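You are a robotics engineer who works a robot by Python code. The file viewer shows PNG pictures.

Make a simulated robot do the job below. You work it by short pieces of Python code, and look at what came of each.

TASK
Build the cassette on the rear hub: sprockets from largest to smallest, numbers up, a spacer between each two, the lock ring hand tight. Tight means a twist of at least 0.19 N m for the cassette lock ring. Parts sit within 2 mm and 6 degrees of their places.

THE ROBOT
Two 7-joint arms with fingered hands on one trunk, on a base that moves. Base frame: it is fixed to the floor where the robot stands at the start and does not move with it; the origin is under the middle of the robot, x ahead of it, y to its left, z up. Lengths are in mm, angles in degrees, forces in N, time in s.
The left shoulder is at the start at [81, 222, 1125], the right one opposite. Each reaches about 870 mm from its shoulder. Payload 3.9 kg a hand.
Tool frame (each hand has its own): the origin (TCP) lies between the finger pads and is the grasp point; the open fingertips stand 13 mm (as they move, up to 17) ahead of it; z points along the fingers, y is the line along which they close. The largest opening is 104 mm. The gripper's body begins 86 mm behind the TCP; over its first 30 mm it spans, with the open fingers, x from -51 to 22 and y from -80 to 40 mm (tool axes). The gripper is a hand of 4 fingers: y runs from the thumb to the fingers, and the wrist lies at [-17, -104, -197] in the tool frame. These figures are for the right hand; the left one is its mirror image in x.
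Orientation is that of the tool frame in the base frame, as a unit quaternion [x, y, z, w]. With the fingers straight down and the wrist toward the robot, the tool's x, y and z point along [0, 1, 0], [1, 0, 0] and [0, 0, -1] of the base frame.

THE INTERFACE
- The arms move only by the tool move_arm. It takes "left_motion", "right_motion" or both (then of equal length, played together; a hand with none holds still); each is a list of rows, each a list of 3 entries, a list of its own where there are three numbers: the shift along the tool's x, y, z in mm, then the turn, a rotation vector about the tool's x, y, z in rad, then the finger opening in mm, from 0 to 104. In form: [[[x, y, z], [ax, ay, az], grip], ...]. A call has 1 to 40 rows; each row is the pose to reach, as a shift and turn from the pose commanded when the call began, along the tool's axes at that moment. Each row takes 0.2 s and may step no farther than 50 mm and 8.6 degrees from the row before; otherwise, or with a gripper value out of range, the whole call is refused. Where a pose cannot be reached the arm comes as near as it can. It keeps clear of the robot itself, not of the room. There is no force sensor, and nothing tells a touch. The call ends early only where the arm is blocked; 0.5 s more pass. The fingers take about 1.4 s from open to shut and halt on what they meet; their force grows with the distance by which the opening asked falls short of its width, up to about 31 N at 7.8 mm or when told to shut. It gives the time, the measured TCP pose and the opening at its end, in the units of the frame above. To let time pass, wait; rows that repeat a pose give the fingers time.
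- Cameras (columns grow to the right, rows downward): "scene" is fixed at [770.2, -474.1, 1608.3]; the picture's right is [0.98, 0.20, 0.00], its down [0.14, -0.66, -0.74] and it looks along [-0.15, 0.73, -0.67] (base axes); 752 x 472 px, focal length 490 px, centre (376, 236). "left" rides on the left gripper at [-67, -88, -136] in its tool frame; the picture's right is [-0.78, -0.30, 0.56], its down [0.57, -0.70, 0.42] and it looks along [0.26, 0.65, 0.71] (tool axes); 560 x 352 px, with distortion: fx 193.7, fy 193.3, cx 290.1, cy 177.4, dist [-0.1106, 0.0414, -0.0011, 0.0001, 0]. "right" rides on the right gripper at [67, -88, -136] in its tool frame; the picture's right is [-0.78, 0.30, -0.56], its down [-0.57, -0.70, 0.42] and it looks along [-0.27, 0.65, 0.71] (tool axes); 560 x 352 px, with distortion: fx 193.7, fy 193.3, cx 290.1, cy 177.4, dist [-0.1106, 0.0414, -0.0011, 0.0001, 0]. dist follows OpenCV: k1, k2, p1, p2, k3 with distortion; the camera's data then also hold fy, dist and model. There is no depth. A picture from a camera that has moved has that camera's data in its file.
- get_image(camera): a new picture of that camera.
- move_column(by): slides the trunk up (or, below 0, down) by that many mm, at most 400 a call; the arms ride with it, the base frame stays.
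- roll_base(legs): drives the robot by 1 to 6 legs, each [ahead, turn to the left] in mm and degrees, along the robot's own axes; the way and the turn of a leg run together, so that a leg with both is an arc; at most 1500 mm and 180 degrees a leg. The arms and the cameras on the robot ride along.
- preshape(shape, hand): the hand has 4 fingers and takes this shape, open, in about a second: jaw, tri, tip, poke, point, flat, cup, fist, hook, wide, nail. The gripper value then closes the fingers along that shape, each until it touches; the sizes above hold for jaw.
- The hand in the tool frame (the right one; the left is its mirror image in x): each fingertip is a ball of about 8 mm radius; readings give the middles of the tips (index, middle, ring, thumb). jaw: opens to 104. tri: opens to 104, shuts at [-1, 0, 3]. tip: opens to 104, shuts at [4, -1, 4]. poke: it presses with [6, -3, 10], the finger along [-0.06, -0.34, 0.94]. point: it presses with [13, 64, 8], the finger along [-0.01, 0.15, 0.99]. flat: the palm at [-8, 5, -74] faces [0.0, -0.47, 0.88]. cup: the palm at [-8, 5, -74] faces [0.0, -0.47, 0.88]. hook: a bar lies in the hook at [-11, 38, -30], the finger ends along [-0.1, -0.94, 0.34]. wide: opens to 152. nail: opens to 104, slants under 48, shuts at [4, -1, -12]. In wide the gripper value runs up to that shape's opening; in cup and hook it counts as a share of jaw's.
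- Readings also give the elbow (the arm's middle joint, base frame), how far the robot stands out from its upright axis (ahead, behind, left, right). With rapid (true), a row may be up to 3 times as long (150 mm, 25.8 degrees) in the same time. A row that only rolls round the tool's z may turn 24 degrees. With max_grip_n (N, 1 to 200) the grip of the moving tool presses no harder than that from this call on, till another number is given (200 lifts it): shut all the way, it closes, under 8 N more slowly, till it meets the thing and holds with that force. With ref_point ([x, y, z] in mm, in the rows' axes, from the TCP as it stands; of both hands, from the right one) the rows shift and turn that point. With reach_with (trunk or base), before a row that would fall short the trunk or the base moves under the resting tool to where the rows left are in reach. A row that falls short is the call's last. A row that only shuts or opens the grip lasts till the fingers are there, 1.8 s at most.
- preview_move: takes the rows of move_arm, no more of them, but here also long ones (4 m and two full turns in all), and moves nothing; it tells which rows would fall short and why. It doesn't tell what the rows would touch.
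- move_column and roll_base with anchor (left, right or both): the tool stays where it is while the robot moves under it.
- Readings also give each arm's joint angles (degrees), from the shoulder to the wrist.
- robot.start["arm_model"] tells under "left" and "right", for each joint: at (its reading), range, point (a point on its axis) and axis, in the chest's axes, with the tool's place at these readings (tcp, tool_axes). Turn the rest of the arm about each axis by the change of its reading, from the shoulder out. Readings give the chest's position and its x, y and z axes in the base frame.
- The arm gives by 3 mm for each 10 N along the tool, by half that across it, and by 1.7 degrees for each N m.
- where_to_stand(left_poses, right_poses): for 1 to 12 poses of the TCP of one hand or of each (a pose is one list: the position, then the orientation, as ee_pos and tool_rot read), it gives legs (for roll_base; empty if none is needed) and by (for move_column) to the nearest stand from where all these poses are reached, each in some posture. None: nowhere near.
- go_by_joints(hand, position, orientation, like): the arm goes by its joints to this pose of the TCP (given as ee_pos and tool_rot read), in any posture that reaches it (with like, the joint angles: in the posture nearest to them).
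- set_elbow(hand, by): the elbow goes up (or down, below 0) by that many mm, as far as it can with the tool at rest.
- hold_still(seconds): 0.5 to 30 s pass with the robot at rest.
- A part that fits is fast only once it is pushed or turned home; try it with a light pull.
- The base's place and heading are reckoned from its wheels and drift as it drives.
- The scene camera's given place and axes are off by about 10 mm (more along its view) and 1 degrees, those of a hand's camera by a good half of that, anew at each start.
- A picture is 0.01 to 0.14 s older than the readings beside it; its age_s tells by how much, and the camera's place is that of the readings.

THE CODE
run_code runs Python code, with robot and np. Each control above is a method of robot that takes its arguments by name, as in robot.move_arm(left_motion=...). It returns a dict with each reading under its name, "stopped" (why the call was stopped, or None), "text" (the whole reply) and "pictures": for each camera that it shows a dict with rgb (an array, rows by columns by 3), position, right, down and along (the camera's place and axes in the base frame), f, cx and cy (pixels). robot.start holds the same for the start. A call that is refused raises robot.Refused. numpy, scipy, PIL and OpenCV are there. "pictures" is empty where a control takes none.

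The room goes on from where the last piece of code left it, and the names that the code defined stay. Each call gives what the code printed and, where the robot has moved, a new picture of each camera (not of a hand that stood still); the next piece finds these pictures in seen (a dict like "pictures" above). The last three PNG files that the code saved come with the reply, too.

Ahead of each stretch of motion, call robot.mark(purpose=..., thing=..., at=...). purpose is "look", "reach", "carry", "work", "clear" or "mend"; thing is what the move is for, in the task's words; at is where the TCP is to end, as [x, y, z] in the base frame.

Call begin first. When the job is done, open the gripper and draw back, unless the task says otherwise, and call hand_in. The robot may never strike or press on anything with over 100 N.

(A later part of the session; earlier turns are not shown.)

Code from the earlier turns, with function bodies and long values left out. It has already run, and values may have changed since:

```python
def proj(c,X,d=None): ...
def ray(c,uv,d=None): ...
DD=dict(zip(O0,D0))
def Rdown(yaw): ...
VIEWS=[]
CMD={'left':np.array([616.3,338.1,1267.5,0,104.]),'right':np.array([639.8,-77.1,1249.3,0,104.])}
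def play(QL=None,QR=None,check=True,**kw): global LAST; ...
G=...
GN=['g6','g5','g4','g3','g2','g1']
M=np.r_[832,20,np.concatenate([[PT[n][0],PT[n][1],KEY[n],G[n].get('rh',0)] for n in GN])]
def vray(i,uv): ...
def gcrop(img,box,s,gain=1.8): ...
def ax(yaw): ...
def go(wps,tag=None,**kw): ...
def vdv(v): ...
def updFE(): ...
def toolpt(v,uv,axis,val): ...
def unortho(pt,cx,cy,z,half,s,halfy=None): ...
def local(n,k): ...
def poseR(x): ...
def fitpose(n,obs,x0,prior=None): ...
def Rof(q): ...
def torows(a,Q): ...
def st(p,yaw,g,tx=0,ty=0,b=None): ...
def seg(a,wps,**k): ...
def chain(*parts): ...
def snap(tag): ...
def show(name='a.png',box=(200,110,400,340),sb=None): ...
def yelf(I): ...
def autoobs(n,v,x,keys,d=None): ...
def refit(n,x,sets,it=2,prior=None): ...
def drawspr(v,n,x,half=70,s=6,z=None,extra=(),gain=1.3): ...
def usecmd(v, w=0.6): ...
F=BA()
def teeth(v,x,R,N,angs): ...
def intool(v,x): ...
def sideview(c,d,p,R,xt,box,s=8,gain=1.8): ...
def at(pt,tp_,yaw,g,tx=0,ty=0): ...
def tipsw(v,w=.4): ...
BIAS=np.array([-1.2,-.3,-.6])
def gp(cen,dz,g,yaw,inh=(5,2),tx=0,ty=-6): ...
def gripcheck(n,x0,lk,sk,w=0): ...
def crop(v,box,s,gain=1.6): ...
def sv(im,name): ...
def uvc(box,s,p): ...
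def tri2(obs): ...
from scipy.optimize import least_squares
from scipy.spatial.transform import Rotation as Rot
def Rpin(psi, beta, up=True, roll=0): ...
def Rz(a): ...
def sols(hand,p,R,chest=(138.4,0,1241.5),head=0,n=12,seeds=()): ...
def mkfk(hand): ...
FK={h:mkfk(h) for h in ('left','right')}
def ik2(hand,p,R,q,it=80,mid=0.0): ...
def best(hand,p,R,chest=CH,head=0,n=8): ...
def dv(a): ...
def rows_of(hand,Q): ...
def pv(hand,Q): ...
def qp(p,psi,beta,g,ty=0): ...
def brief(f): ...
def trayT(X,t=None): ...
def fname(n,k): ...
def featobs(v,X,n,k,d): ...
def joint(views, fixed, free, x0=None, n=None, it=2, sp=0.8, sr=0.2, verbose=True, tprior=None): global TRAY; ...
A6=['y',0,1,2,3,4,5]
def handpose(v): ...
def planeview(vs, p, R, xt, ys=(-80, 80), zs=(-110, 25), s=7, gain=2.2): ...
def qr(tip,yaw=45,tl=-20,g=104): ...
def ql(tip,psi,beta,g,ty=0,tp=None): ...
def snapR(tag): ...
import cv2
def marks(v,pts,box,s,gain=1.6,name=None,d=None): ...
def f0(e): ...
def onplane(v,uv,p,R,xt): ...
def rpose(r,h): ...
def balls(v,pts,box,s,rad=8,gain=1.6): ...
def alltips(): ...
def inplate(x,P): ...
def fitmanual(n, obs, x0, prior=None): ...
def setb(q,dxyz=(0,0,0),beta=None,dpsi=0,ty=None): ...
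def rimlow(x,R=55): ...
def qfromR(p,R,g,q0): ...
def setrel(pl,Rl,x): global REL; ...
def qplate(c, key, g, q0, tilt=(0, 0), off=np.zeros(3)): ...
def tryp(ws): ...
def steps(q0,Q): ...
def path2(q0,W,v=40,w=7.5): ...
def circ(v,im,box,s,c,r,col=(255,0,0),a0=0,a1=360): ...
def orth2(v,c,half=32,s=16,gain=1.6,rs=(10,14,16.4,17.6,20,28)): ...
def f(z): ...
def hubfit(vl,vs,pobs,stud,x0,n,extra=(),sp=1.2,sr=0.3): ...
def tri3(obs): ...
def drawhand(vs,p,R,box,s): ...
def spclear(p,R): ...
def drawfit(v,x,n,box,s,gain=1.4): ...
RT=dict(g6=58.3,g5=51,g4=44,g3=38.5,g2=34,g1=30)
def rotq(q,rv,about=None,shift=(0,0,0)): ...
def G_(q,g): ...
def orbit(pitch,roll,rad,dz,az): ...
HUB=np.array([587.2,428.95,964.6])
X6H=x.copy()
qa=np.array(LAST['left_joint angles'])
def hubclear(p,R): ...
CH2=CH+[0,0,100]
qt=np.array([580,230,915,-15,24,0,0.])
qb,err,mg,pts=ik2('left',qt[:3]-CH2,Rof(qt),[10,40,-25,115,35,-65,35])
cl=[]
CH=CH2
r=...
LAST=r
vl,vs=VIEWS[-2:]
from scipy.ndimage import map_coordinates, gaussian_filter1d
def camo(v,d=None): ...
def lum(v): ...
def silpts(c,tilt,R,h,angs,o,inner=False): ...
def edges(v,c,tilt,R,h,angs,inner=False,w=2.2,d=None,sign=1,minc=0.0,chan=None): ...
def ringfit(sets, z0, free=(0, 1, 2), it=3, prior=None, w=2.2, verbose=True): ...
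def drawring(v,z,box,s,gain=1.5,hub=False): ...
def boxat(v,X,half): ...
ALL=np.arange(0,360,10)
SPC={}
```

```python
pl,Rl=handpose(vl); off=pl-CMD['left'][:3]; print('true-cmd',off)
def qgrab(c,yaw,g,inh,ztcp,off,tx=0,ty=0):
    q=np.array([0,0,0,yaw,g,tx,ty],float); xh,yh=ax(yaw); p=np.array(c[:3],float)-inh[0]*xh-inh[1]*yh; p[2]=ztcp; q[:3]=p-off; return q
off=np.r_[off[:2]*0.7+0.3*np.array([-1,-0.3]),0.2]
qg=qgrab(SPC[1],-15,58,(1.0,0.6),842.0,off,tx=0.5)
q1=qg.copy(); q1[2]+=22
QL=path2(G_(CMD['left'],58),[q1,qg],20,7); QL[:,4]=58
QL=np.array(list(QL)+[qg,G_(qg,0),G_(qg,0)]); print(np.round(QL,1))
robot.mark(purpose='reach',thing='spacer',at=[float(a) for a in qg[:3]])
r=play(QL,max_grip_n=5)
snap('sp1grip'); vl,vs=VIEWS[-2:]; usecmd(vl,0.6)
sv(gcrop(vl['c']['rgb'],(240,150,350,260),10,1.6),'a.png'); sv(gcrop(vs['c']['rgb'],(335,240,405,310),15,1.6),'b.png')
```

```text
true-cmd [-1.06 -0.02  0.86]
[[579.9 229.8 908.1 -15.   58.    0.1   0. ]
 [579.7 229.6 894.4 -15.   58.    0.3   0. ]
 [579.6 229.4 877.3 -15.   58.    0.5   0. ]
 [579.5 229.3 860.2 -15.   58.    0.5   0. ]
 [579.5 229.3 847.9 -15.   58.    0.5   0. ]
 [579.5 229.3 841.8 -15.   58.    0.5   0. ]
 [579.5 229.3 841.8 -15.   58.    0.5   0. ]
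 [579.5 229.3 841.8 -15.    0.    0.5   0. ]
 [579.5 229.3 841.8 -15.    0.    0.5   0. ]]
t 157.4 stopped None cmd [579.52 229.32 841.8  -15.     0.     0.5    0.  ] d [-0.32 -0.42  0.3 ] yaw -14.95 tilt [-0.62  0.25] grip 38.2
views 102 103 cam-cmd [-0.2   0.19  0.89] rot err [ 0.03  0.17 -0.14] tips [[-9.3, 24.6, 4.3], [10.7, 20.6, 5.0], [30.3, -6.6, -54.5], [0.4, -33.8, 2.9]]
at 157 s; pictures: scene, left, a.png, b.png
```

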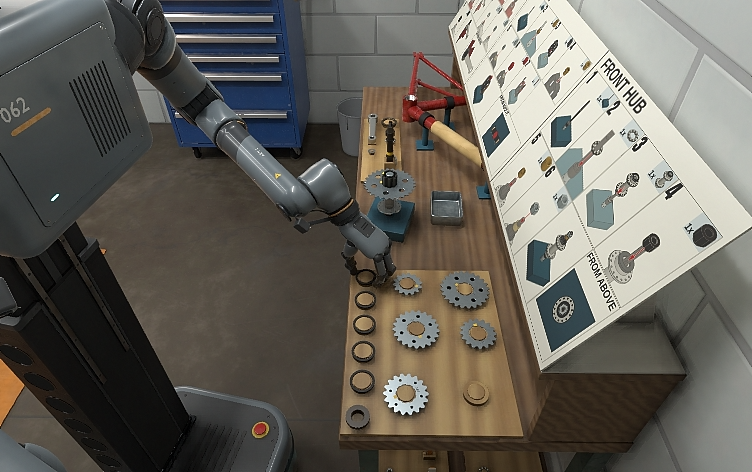

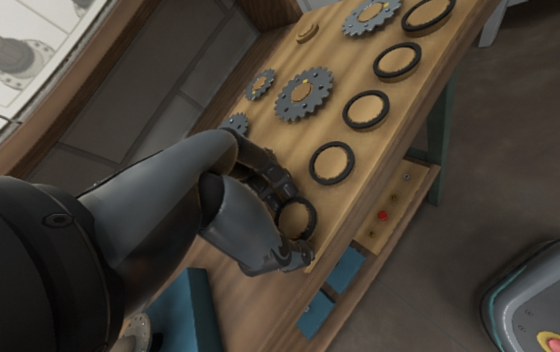

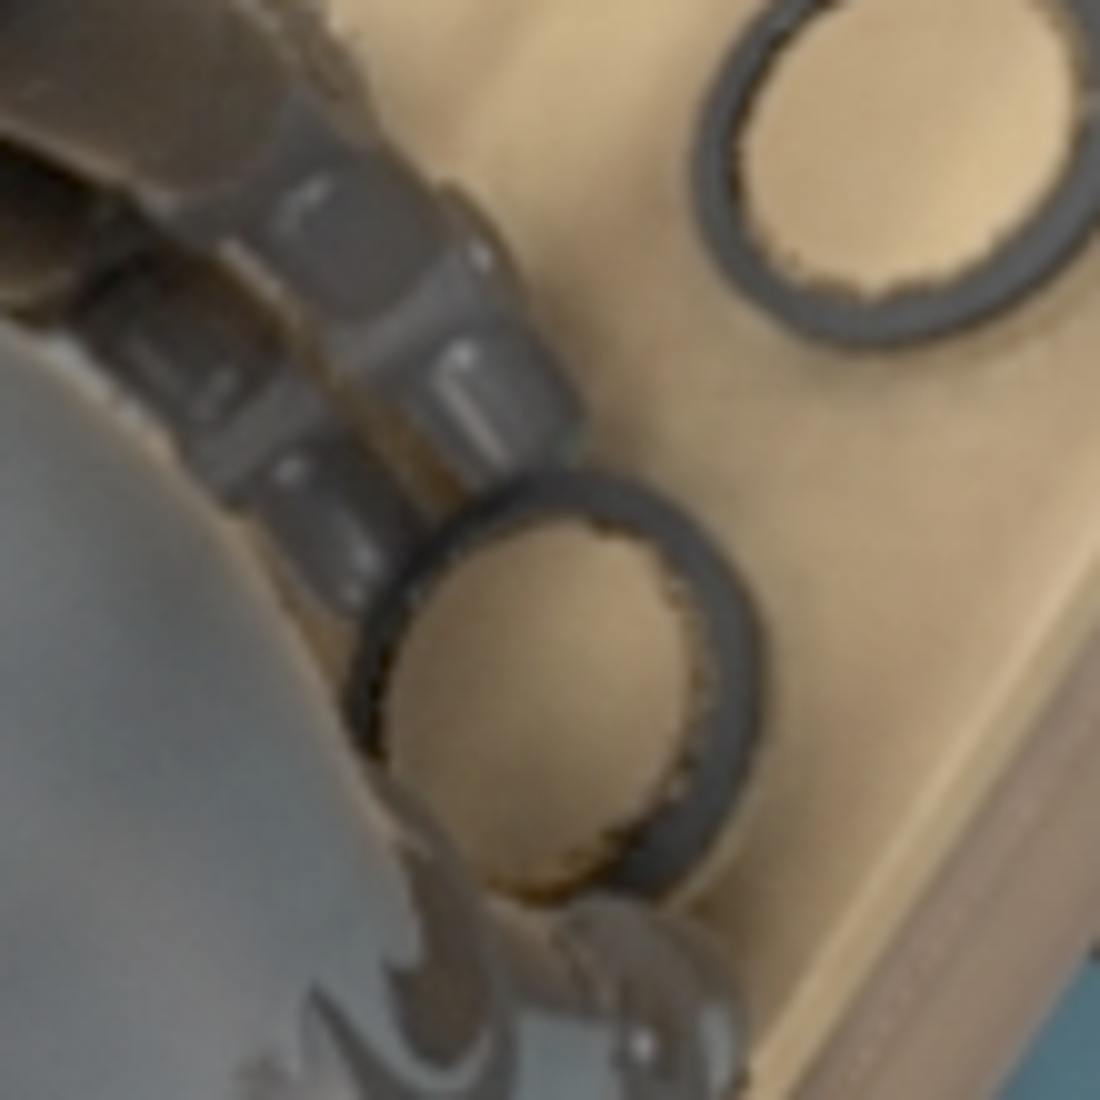

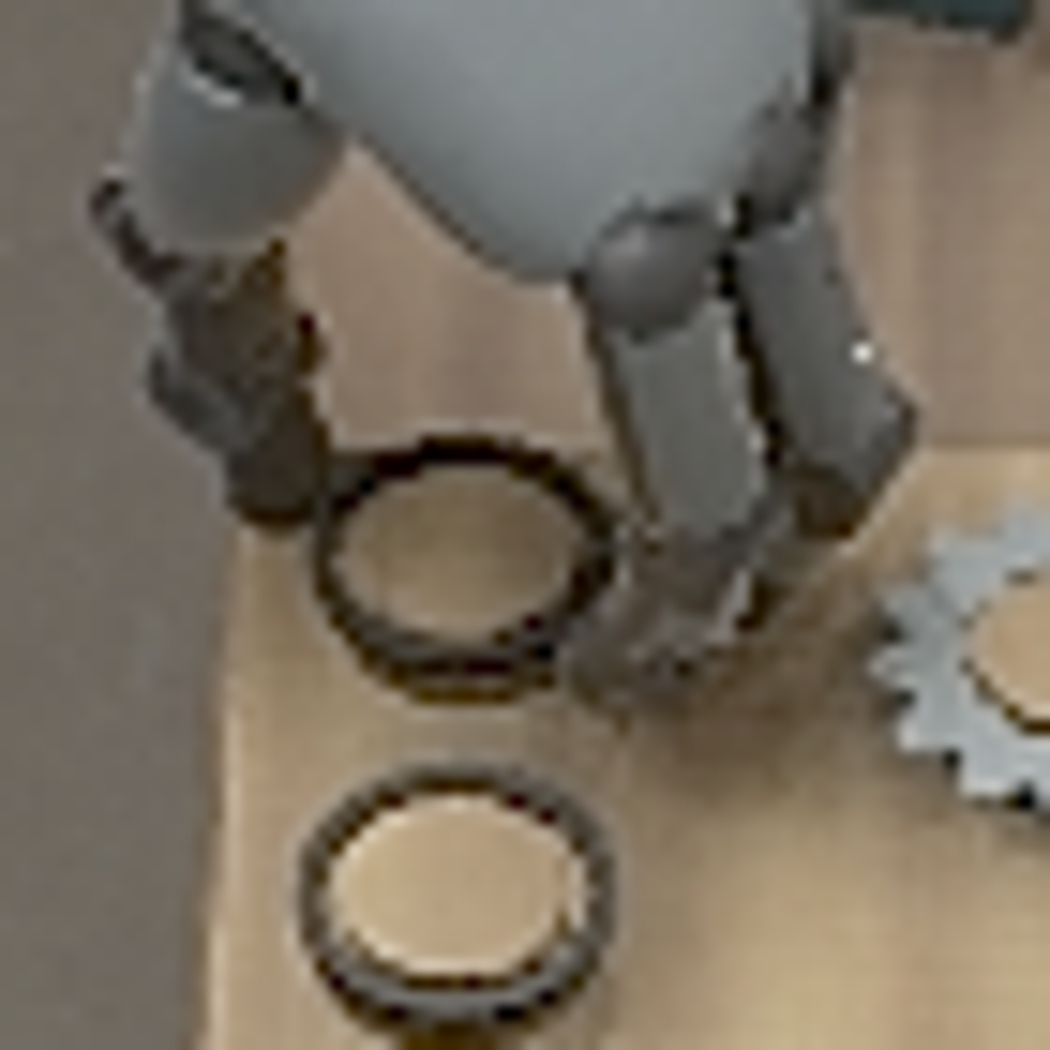

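```python
joint([vl],[{'g4':A6,'g2':['y']}],None,sp=1.2,sr=0.35,tprior=np.array([0.2,0.2,0.05]))
pl,Rl=handpose(vl); print('true-cmd',pl-CMD['left'][:3]); tl2=np.array(LAST['left_fingertips'])@Rl.T+pl; print(tl2)
ringfit([(vl,ALL,False),(vs,ALL,False)],SPC[2],free=(0,1,2))
z=ringfit([(vl,np.arange(180,320,10),False),(vl,np.arange(-130,90,10),True),(vs,np.r_[60:130:10,190:250:10],False)],SPC[1],free=(0,1,2,3,4))
def addballs(im,v,pts,box,s,rad=8):
    d=v.get('d',vdv(v))
    for X in pts:
        a=X-camo(v); a/=np.linalg.norm(a); u=np.cross(a,[0,0,1.]); u/=np.linalg.norm(u); w=np.cross(a,u)
        th=np.linspace(0,2*np.pi,40); uv=proj(v['c'],X+rad*(np.outer(np.cos(th),u)+np.outer(np.sin(th),w)),d)
        cv2.polylines(im,[((uv+0.5-box[:2])*s).astype(np.int32)],True,(60,200,255),1)
    return im
b=(255,175,335,265); sv(addballs(drawring(vl,z,b,12,2.2),vl,tl2[[0,1,3]],b,12),'a.png')
b=(345,255,395,295); sv(addballs(drawring(vs,z,b,22,2.2),vs,tl2[[0,1,3]],b,22),'b.png')
print(np.linalg.norm(tl2[:,:2]-z[:2],axis=1))
```

```text
tray [-1.64  1.34 -0.14] rms 0.35 bad [(0, 'g2', 'y', array([-0. ,  1.3]))]
 view err [-0.53 -1.3  -0.94 -0.18  0.04 -0.28]
true-cmd [-1.02 -0.72  1.08]
[[599.92 213.42 838.31]
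 [601.08 233.79 837.66]
 [580.3  259.42 897.46]
 [545.86 237.5  840.35]]
ring [591.51 169.04 838.41   0.     0.    22.06   3.    17.7 ] sd [0.13 0.07 0.17] n [36, 36] rms px 0.32
ring [577.46 230.46 838.77  -0.42  -1.6   21.88   3.    17.7 ] sd [0.36 0.18 0.52 0.95 0.6 ] n [11, 19, 13] rms px 0.52
[28.19 23.85 29.1  32.37]
at 157 s; pictures: a.png, b.png
```

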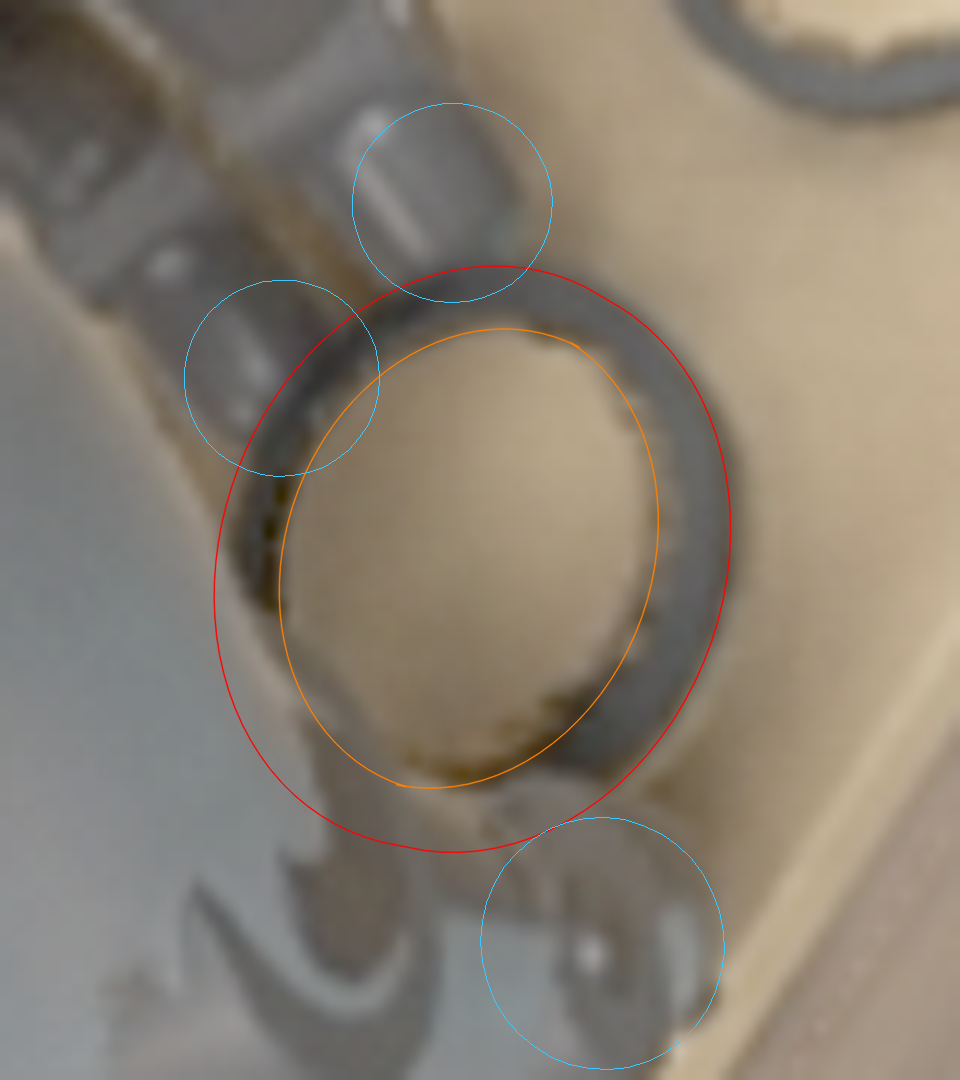

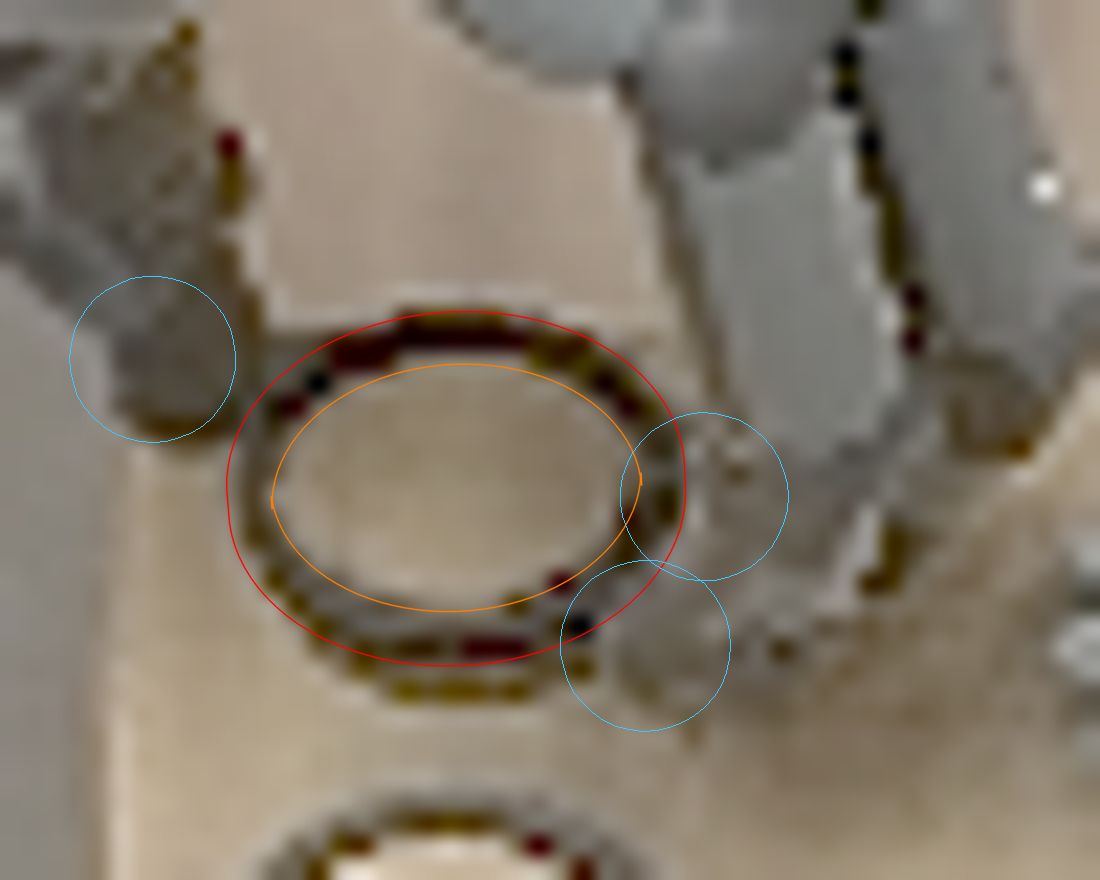

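```python
xh,yh=ax(-15); q0=CMD['left'].copy()
QL=np.array([setb(q0,1.2*yh+[0,0,0.5]),setb(q0,1.8*yh+[0,0,3]),setb(q0,1.8*yh+[0,0,7]),setb(q0,1.8*yh+[0,0,13])])
robot.mark(purpose='carry',thing='spacer',at=[587.,429.,947.])
r=play(QL)
snap('sp1lift'); vl,vs=VIEWS[-2:]; usecmd(vl,0.6)
sv(gcrop(vl['c']['rgb'],(240,150,350,260),10,1.8),'a.png'); sv(gcrop(vs['c']['rgb'],(335,240,405,310),15,1.8),'b.png')
```

```text
t 158.6 stopped None cmd [581.26 228.85 854.8  -15.     0.     0.5    0.  ] d [-0.66  0.45  0.6 ] yaw -14.95 tilt [-0.62  0.25] grip 35.2
views 104 105 cam-cmd [-0.85 -0.6   1.96] rot err [ 0.18  0.08 -0.17] tips [[-9.1, 23.0, 4.2], [10.7, 20.6, 5.0], [29.9, -5.9, -61.5], [0.1, -31.3, 3.0]]
at 159 s; pictures: scene, left, a.png, b.png
```

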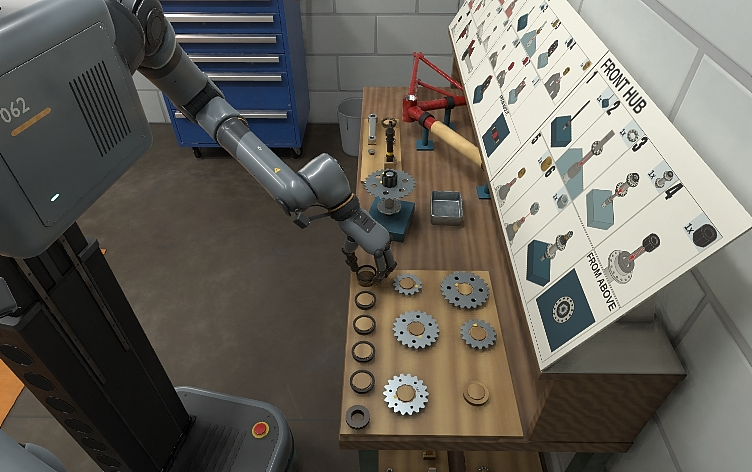

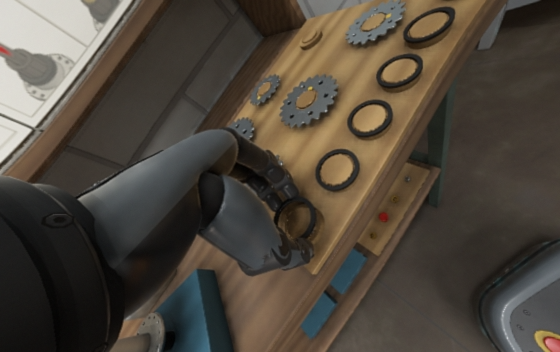

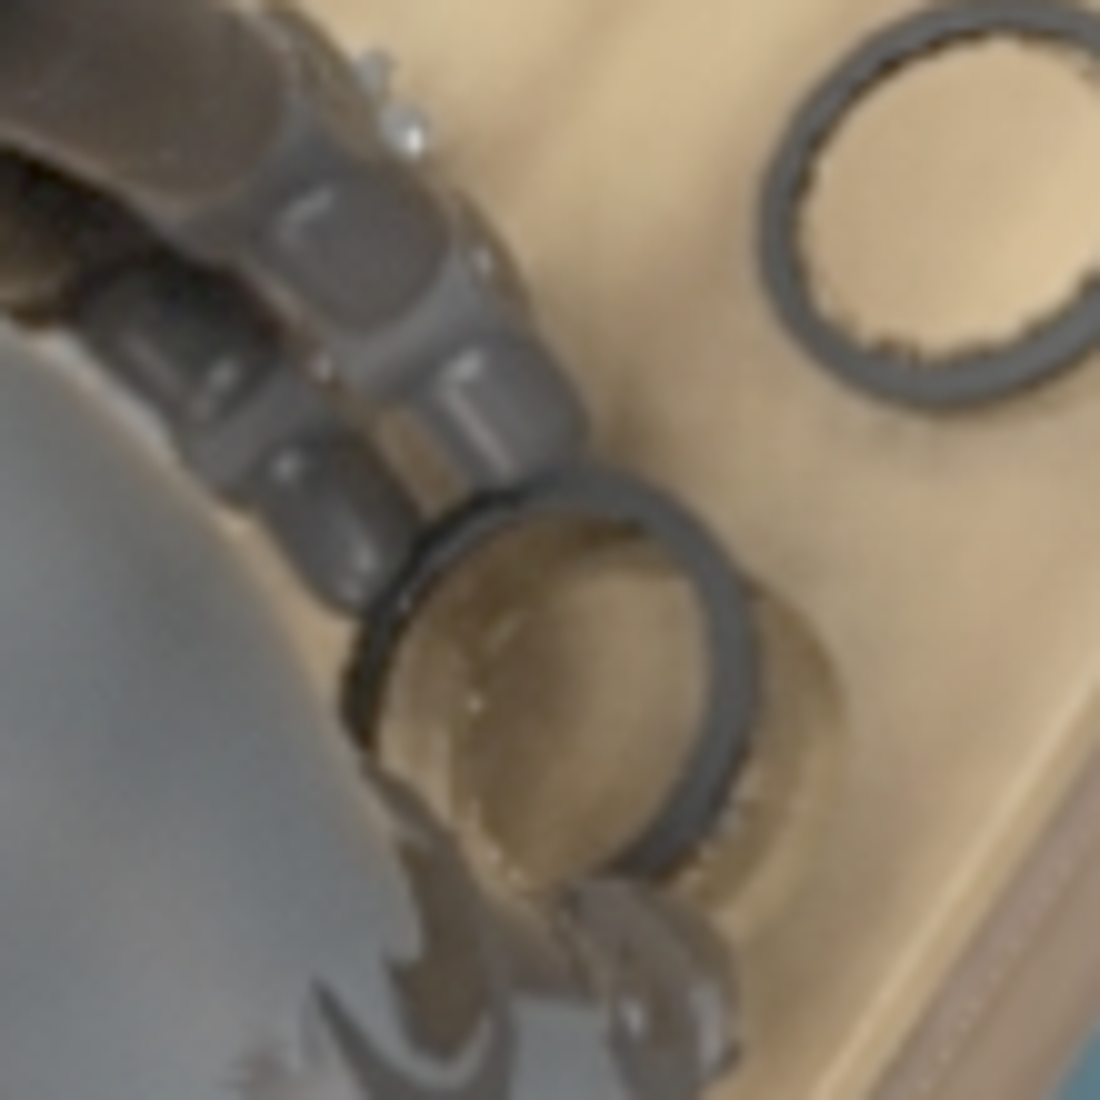

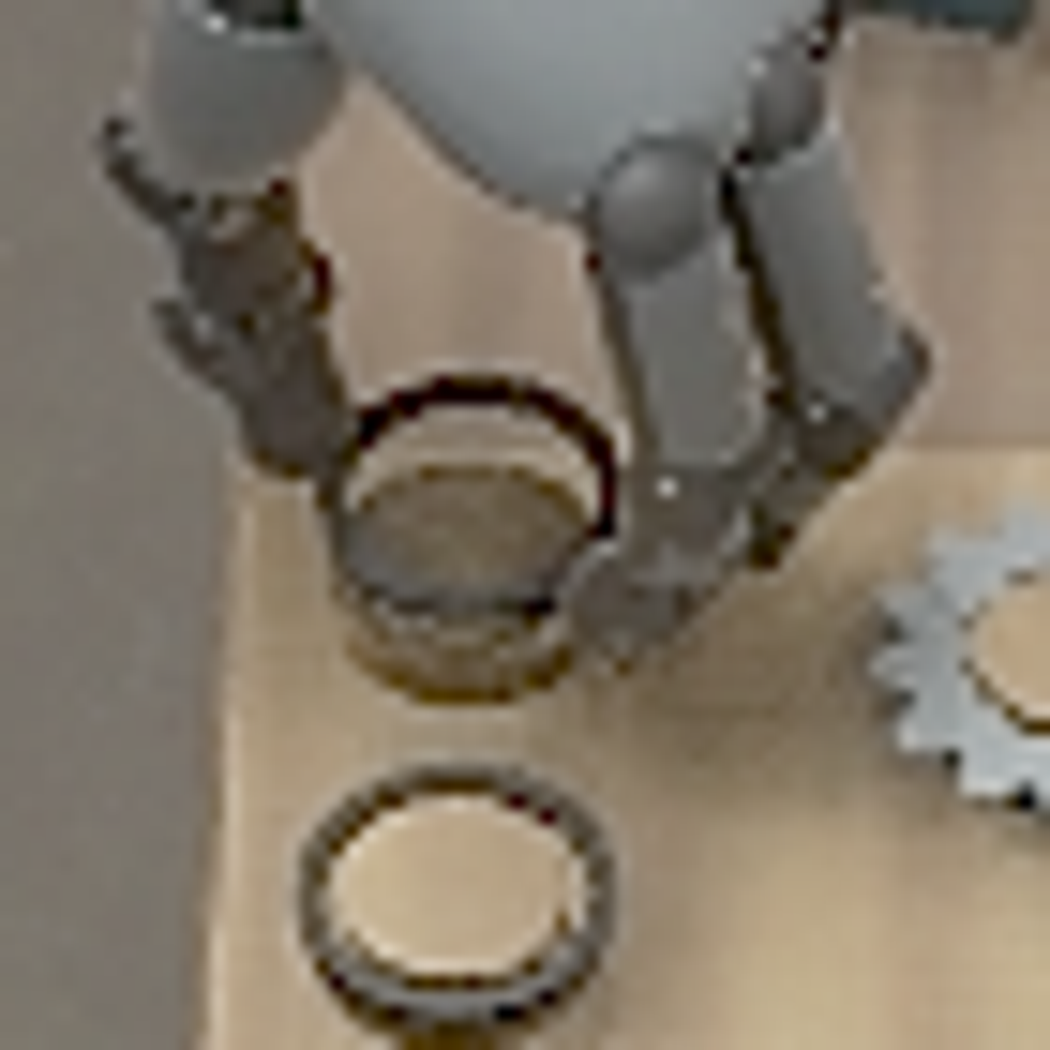

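```python
import inspect
vl,vs=VIEWS[104],VIEWS[105]
print(G, GN, RT, M, A6 if 'A6' in globals() else None)
print(vl.keys(), vl['r'].keys() if isinstance(vl['r'],dict) else vl['r'])
sv(gcrop(vl['c']['rgb'],(0,0,560,352),2,1.5),'a.png'); sv(gcrop(vs['c']['rgb'],(0,0,752,472),1.6,1.2),'b.png')
```

```text
{'g6': {'R': 60, 'rh': 37.5, 'hr': 6.2}, 'g5': {'R': 52, 'rh': 33, 'hr': 4.5}, 'g4': {'R': 45, 'rh': 30, 'hr': 3.5}, 'g3': {'R': 39.5, 'rh': 27, 'hr': 2.3}, 'g2': {'R': 35}, 'g1': {'R': 31}} ['g6', 'g5', 'g4', 'g3', 'g2', 'g1'] {'g6': 58.3, 'g5': 51, 'g4': 44, 'g3': 38.5, 'g2': 34, 'g1': 30} [ 838.14   19.23  824.95   11.39 -118.25   36.43  785.25  239.96  156.77   32.48  703.53  119.26  -58.15   29.46  708.44  -18.26 -148.14   26.39  819.48  134.3   111.06   -0.    667.91  228.94
   -8.3     0.  ] ['y', 0, 1, 2, 3, 4, 5]
dict_keys(['cam', 'tag', 'c', 'cmd', 'r', 'e0', 'se']) dict_keys(['stopped', 'time_s', 'left_ee_pos', 'left_tool_rot', 'left_grip_width', 'left_shape', 'left_fingertips', 'left_joint angles', 'left_elbow', 'right_ee_pos', 'right_tool_rot', 'right_grip_width', 'right_shape', 'right_fingertips', 'right_joint angles', 'right_elbow', "left joints allow a turn about the tool's z of", 'trunk travel left (down, up)', 'robot x, y, heading', 'stands out', 'chest position', 'chest axes'])
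at 159 s; pictures: a.png, b.png
```

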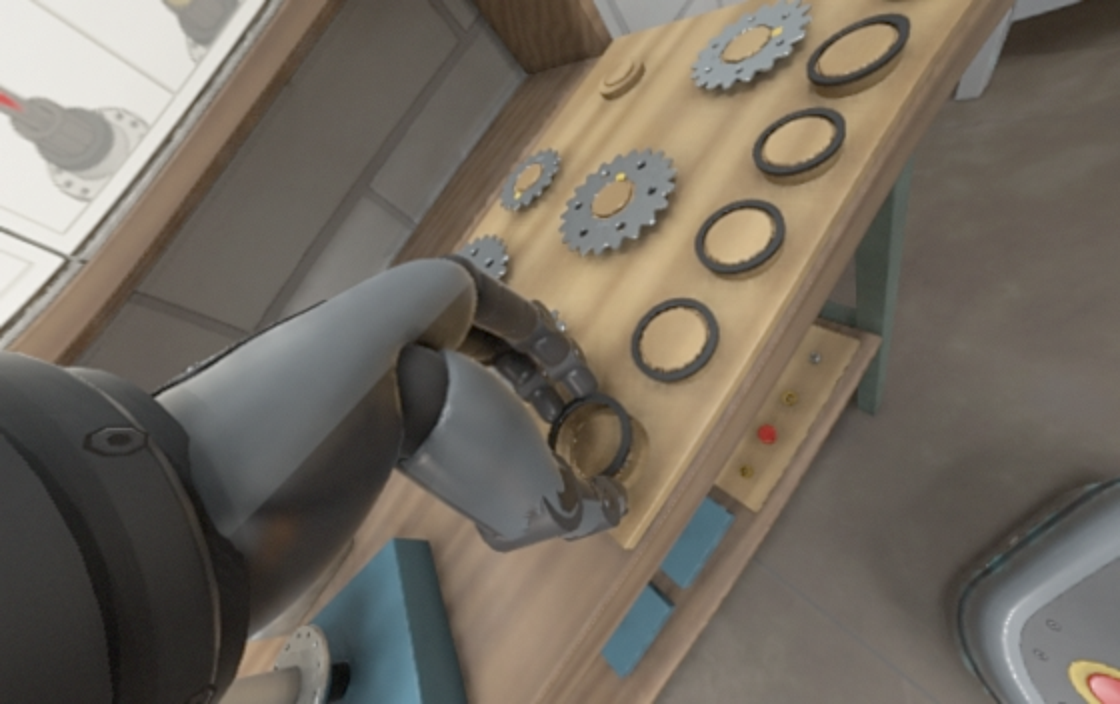

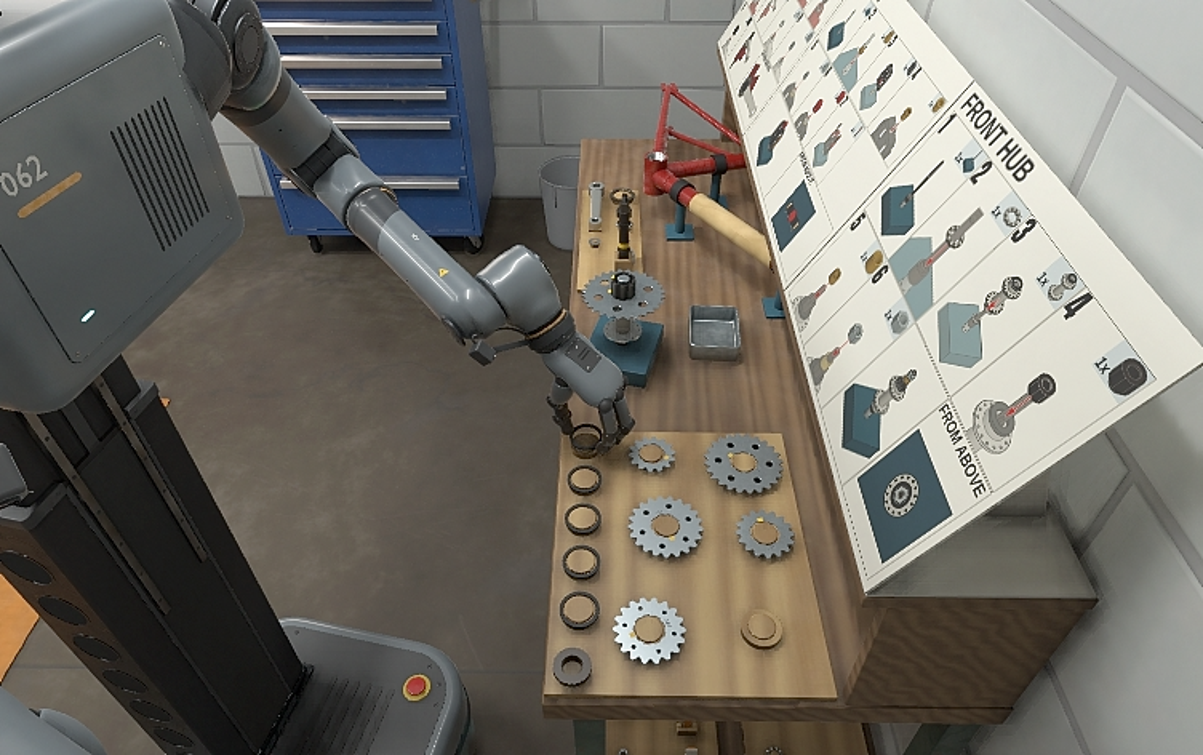

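```python
print(ALL, BIAS, DD)
print(vl['r']['left_fingertips'], vl['r']['left_grip_width'], vl['r']['left_ee_pos'])
usecmd(vl,0.6)
joint([vl,vs],[{'g4':A6,'g3':A6,'g2':['y']},{'g5':A6,'g4':A6,'g3':A6,'g2':['y'],'g1':['y']}],None,tprior=np.array([1,1,.2]))
pl,Rl=handpose(vl); print(pl, pl-CMD['left'][:3], np.degrees(Rot.from_matrix(Rof(CMD['left']).T@Rl).as_rotvec()))
z0=np.r_[pl+Rl@np.array([1,-1,3.5]),0,0,21.9,3,17.7]
bl=boxat(vl,z0[:3],35); bs=boxat(vs,z0[:3],25)
sv(np.hstack([drawring(vl,z0,bl,10),drawring(vs,z0,bs,14)]),'a.png')
sv(np.hstack([np.array(gcrop(vl['c']['rgb'],bl,10,1.6)),np.array(gcrop(vs['c']['rgb'],bs,14,1.6))]),'b.png')
```

```text
[  0  10  20  30  40  50  60  70  80  90 100 110 120 130 140 150 160 170 180 190 200 210 220 230 240 250 260 270 280 290 300 310 320 330 340 350] [-1.2 -0.3 -0.6] {'scene': array([-12.8 ,  -7.34,  27.55,  -0.01,  -0.01,  -0.01]), 'right': array([-2.2 ,  4.69,  2.81, -0.01, -0.  ,  0.  ]), 'left': array([-2.83, -2.71,  2.85, -0.02,  0.01,  0.01])}
[[-9.1, 23.0, 4.2], [10.7, 20.6, 5.0], [29.9, -5.9, -61.5], [0.1, -31.3, 3.0]] 35.2 [580.6, 229.3, 855.4]
tray [-1.63  1.33 -0.14] rms 0.32 bad [(0, 'g4', 0, array([-0.9,  0.3])), (0, 'g3', 0, array([ 0.7, -0.4])), (0, 'g2', 'y', array([-0.2,  1.8])), (1, 'g5', 'y', array([-0.7, -0.3])), (1, 'g4', 'y', array([0.3, 0.8])), (1, 'g3', 'y', array([-0.6,  0.4]))]
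 view err [-0.56 -0.29 -1.42 -0.04 -0.11  0.05]
[579.66 228.94 856.11] [-1.6   0.09  1.31] [ 0.16  0.2  -0.21]
at 159 s; pictures: a.png, b.png
```

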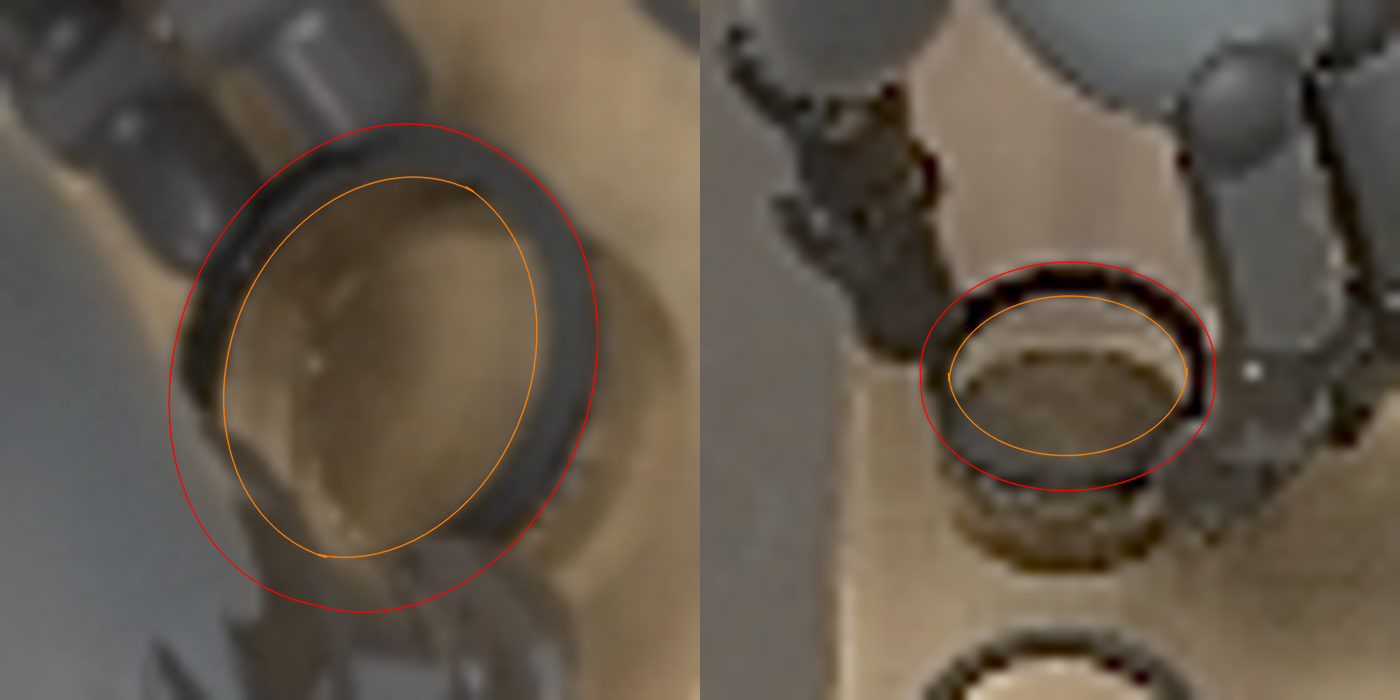

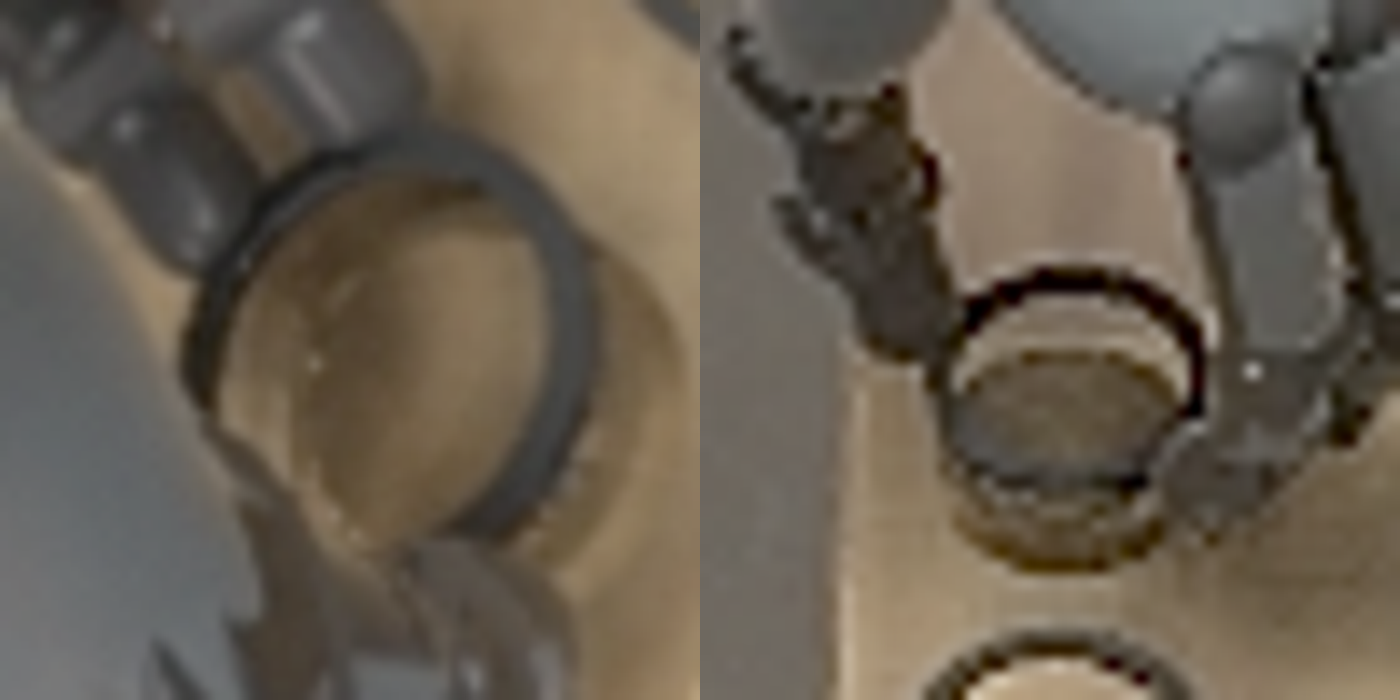

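```python
def angs(a,b,s=8): return list(np.arange(a,b+0.1,s))
sets=[(vl,angs(-140,-50),False),(vl,angs(-140,75),True),(vl,angs(40,70),False),(vs,angs(20,140),False),(vs,angs(20,160),True),(vs,angs(-130,-70),False)]
z=ringfit(sets,z0,free=(0,1,2,3,4,5,6,7),prior=np.array([3,3,3,5,5,.5,.3,.5]))
print(Rl.T@(z[:3]-pl))
z2=ringfit(sets[:3],z0,free=(0,1,2,3,4,5,7),prior=np.array([3,3,1,3,3,.5,.3,.5]))
print(Rl.T@(z2[:3]-pl))
sv(np.hstack([drawring(vl,z,bl,10),drawring(vs,z,bs,14)]),'a.png')
# reference: spacers on pegs in same views
for i in (1,2):
    zz=np.r_[SPC[i][:2],838.8,0,0,21.9,3,17.7]
    print(SPC[i])
    ringfit([(vl,ALL,False),(vl,ALL,True),(vs,ALL,False),(vs,ALL,True)],zz,free=(0,1,2,3,4,5,6,7),prior=np.array([3,3,3,5,5,.5,.3,.5]))
```

```text
ring [579.14 229.76 851.42   2.67  -0.33  21.97   2.11  17.52] sd [0.2  0.25 0.41 0.98 0.7  0.22 0.46 0.24] n [12, 22, 2, 16, 18, 6] rms px 0.29
[ 0.65 -0.66  4.7 ]
ring [578.75 229.63 852.5    2.3   -0.21  21.88   3.    17.7 ] sd [0.7  0.35 0.95 1.27 1.   0.27 0.3 ] n [12, 22, 2] rms px 0.33
[ 0.42 -1.01  3.63]
[579.31 230.03 838.6    0.     0.    21.88   3.    17.7 ]
ring [580.57 229.5  836.96  14.01  -2.59  20.95   2.95  16.59] sd [0.16 0.24 0.29 1.19 0.92 0.15 0.29 0.17] n [16, 11, 24, 30] rms px 0.62
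[591.59 169.87 838.13   0.     0.    22.06   3.    17.7 ]
ring [590.84 169.89 839.49  -0.34  -1.22  21.87   2.08  16.71] sd [0.12 0.08 0.22 0.5  0.47 0.1  0.38 0.13] n [36, 36, 30, 36] rms px 0.44
at 159 s; pictures: a.png
```

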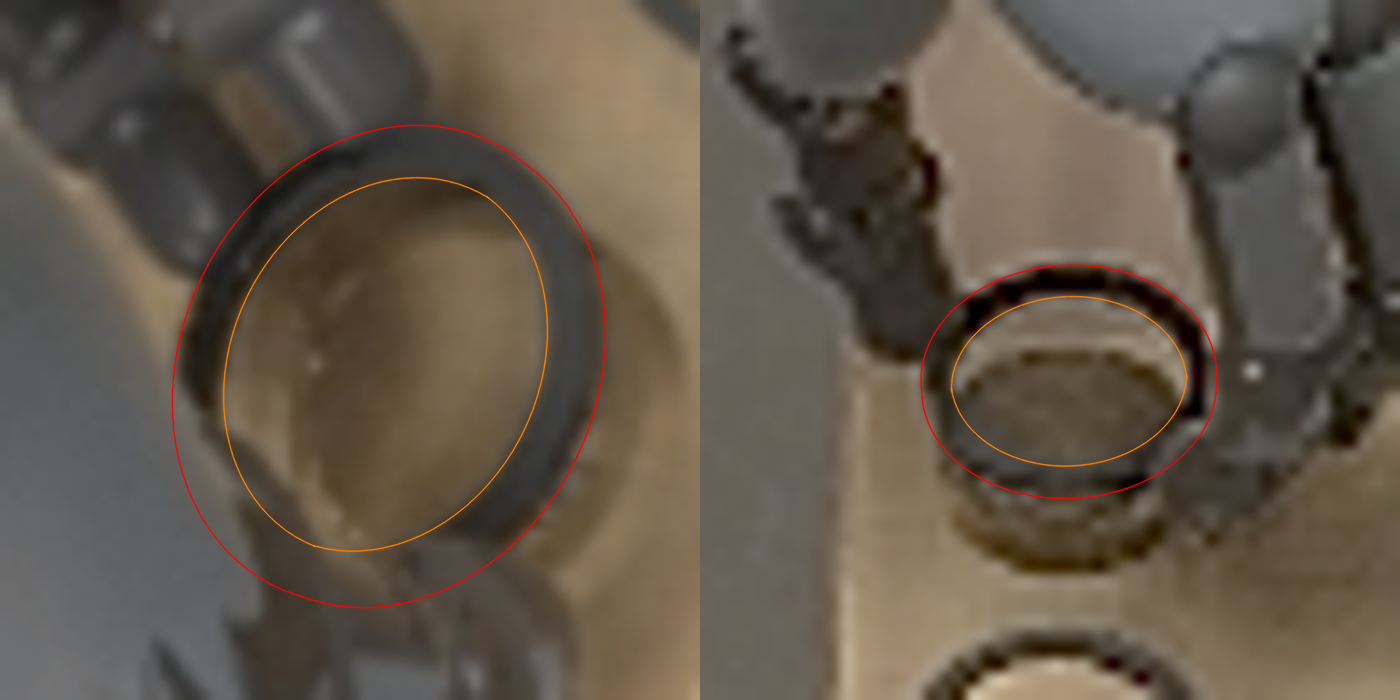

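```python
RIN=np.array([0.6,-0.8,4.2])
def qring(c,yaw,off,tx=0.5,ty=0,g=0):
    q=np.array([0,0,0,yaw,g,tx,ty],float); q[:3]=np.array(c)-Rof(q)@RIN-off; return q
off=np.array([-1,0,0.8])
qh=qring([HUB[0],HUB[1],971.0],-15,off); print(qh)
q0=CMD['left']
W=[setb(q0,(0,3,45)),np.r_[583,285,975,q0[3:]],np.r_[585,380,996,q0[3:]],setb(qh,(0,-3,14)),qh]
Q=path2(q0,W); print(len(Q)); print(np.round(Q[:,:3]))
print(tryp(Q))
robot.mark(purpose='carry',thing='spacer',at=[float(a) for a in qring([HUB[0],HUB[1],946],-15,off)[:3]])
play(Q,max_grip_n=5); snap('sp1 hover')
vl,vs=VIEWS[-2:]; usecmd(vl,0.6)
bl=boxat(vl,HUB-[0,0,10],70); bs=boxat(vs,HUB-[0,0,10],35)
sv(np.hstack([np.array(gcrop(vl['c']['rgb'],bl,6,1.6)),np.array(gcrop(vs['c']['rgb'],bs,12,1.6))]),'b.png')
```

```text
[588.85 428.15 974.39 -15.     0.     0.5    0.  ]
10
[[581. 229. 869.]
 [581. 232. 898.]
 [582. 244. 932.]
 [582. 265. 961.]
 [583. 296. 980.]
 [584. 330. 990.]
 [585. 366. 995.]
 [587. 402. 995.]
 [589. 426. 987.]
 [589. 428. 974.]]
every row is in reach
t 161.0 stopped None cmd [588.85 428.15 974.39 -15.     0.     0.5    0.  ] d [-0.25  0.45 -0.99] yaw -15.11 tilt [-0.53  0.32] grip 35.6
views 106 107 cam-cmd [-0.7  -1.15 -0.13] rot err [0.16 0.14 0.04] tips [[-9.1, 23.0, 4.2], [11.1, 21.4, 4.2], [29.8, -4.7, -62.3], [0.3, -30.6, 3.6]]
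at 161 s; pictures: scene, left, b.png
```

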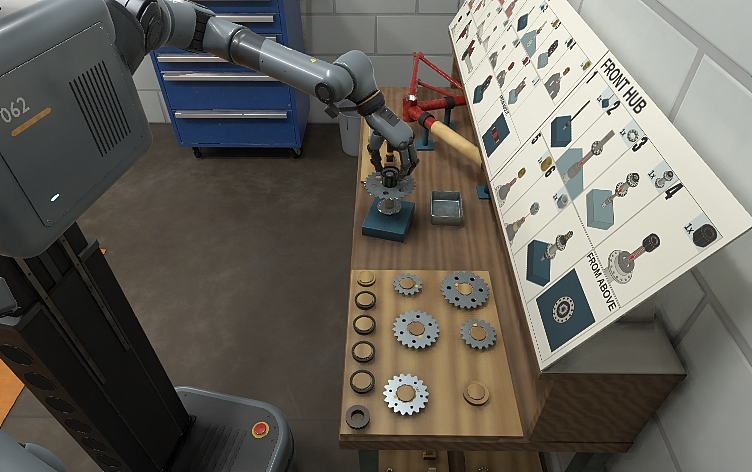

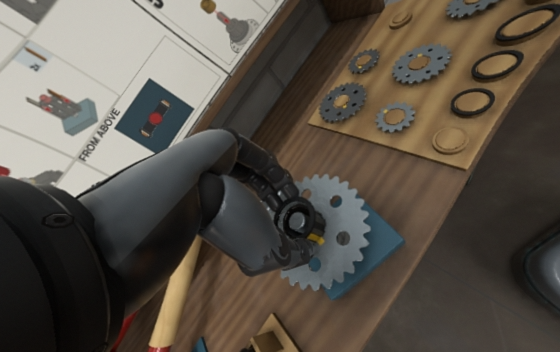

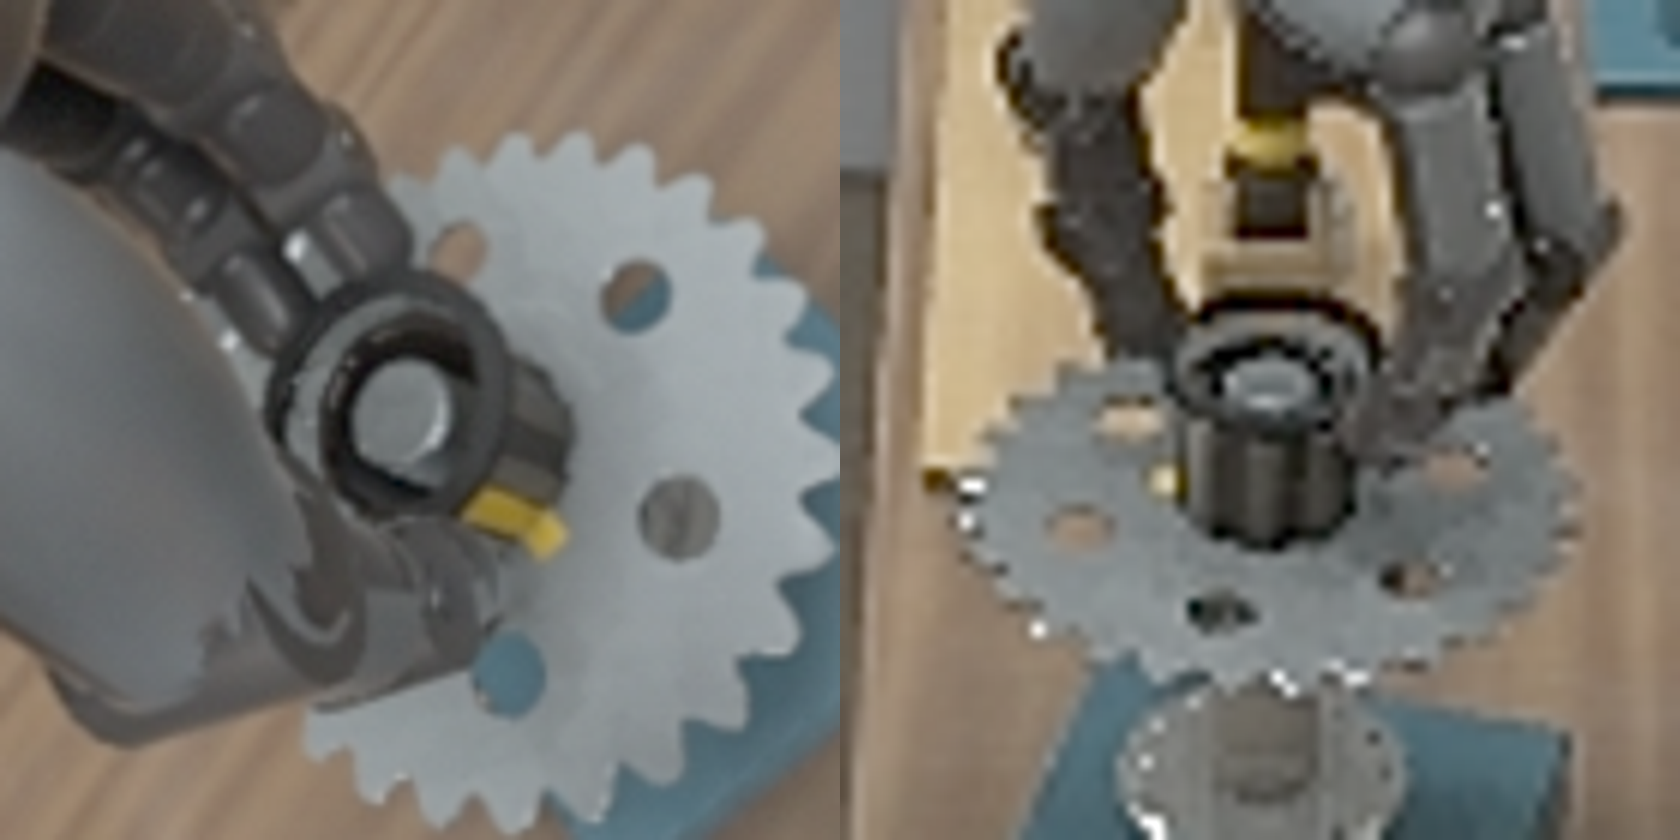

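```python
print(X6H)
def viewfit(v,pts,sp=1.0,sr=0.25,tray=None):
    d0=vdv(v); pts=list(pts)
    if tray:
        for m,ks in tray.items():
            for k in ks:
                X=trayT(F[fname(m,k)]); uv,con,rad,mv=featobs(v,X,m,k,v.get('d',d0)); pts.append((X,uv,0.5))
    def f(z):
        d=d0+np.r_[z[:3],np.radians(z[3:])]
        return np.concatenate([(proj(v['c'],np.array(P),d)[0]-uv)/s for P,uv,s in pts]+[z[:3]/sp,z[3:]/sr])
    s=least_squares(f,np.zeros(6),loss='soft_l1',f_scale=1.5); z=s.x; v['d']=d0+np.r_[z[:3],np.radians(z[3:])]
    print('view err',z,'res',np.round(s.fun[:-6],1))
H6=[X6H[:3]+poseR(X6H)@local('g6',k) for k in range(6)]
print(np.round((proj(vl['c'],np.array(H6+[HUB]),vdv(vl))+0.5-bl[:2])*6))
print(np.round((proj(vs['c'],np.array(H6+[HUB]),vdv(vs))+0.5-bs[:2])*12+[840,0]))
pl,Rl=handpose(vl); z0=np.r_[pl+Rl@RIN,0,0,21.9,3,17.7]; print(z0)
b2=boxat(vl,HUB,30); b3=boxat(vs,HUB,20)
sv(np.hstack([drawring(vl,z0,b2,14,hub=True),drawring(vs,z0,b3,21,hub=True)]),'a.png')
sv(np.hstack([np.array(gcrop(vl['c']['rgb'],b2,14,1.7)),np.array(gcrop(vs['c']['rgb'],b3,21,1.6))]),'b.png')
```

```text
[ 587.1   429.31  939.52 -181.93   -0.17   -0.14]
[[670. 518.]
 [626. 297.]
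 [449. 257.]
 [315. 394.]
 [327. 592.]
 [500. 677.]
 [394. 413.]]
[[1080.  527.]
 [1222.  610.]
 [1411.  577.]
 [1452.  464.]
 [1311.  387.]
 [1129.  417.]
 [1270.  387.]]
[587.28 428.64 969.62   0.     0.    21.9    3.    17.7 ]
at 161 s; pictures: a.png, b.png
```

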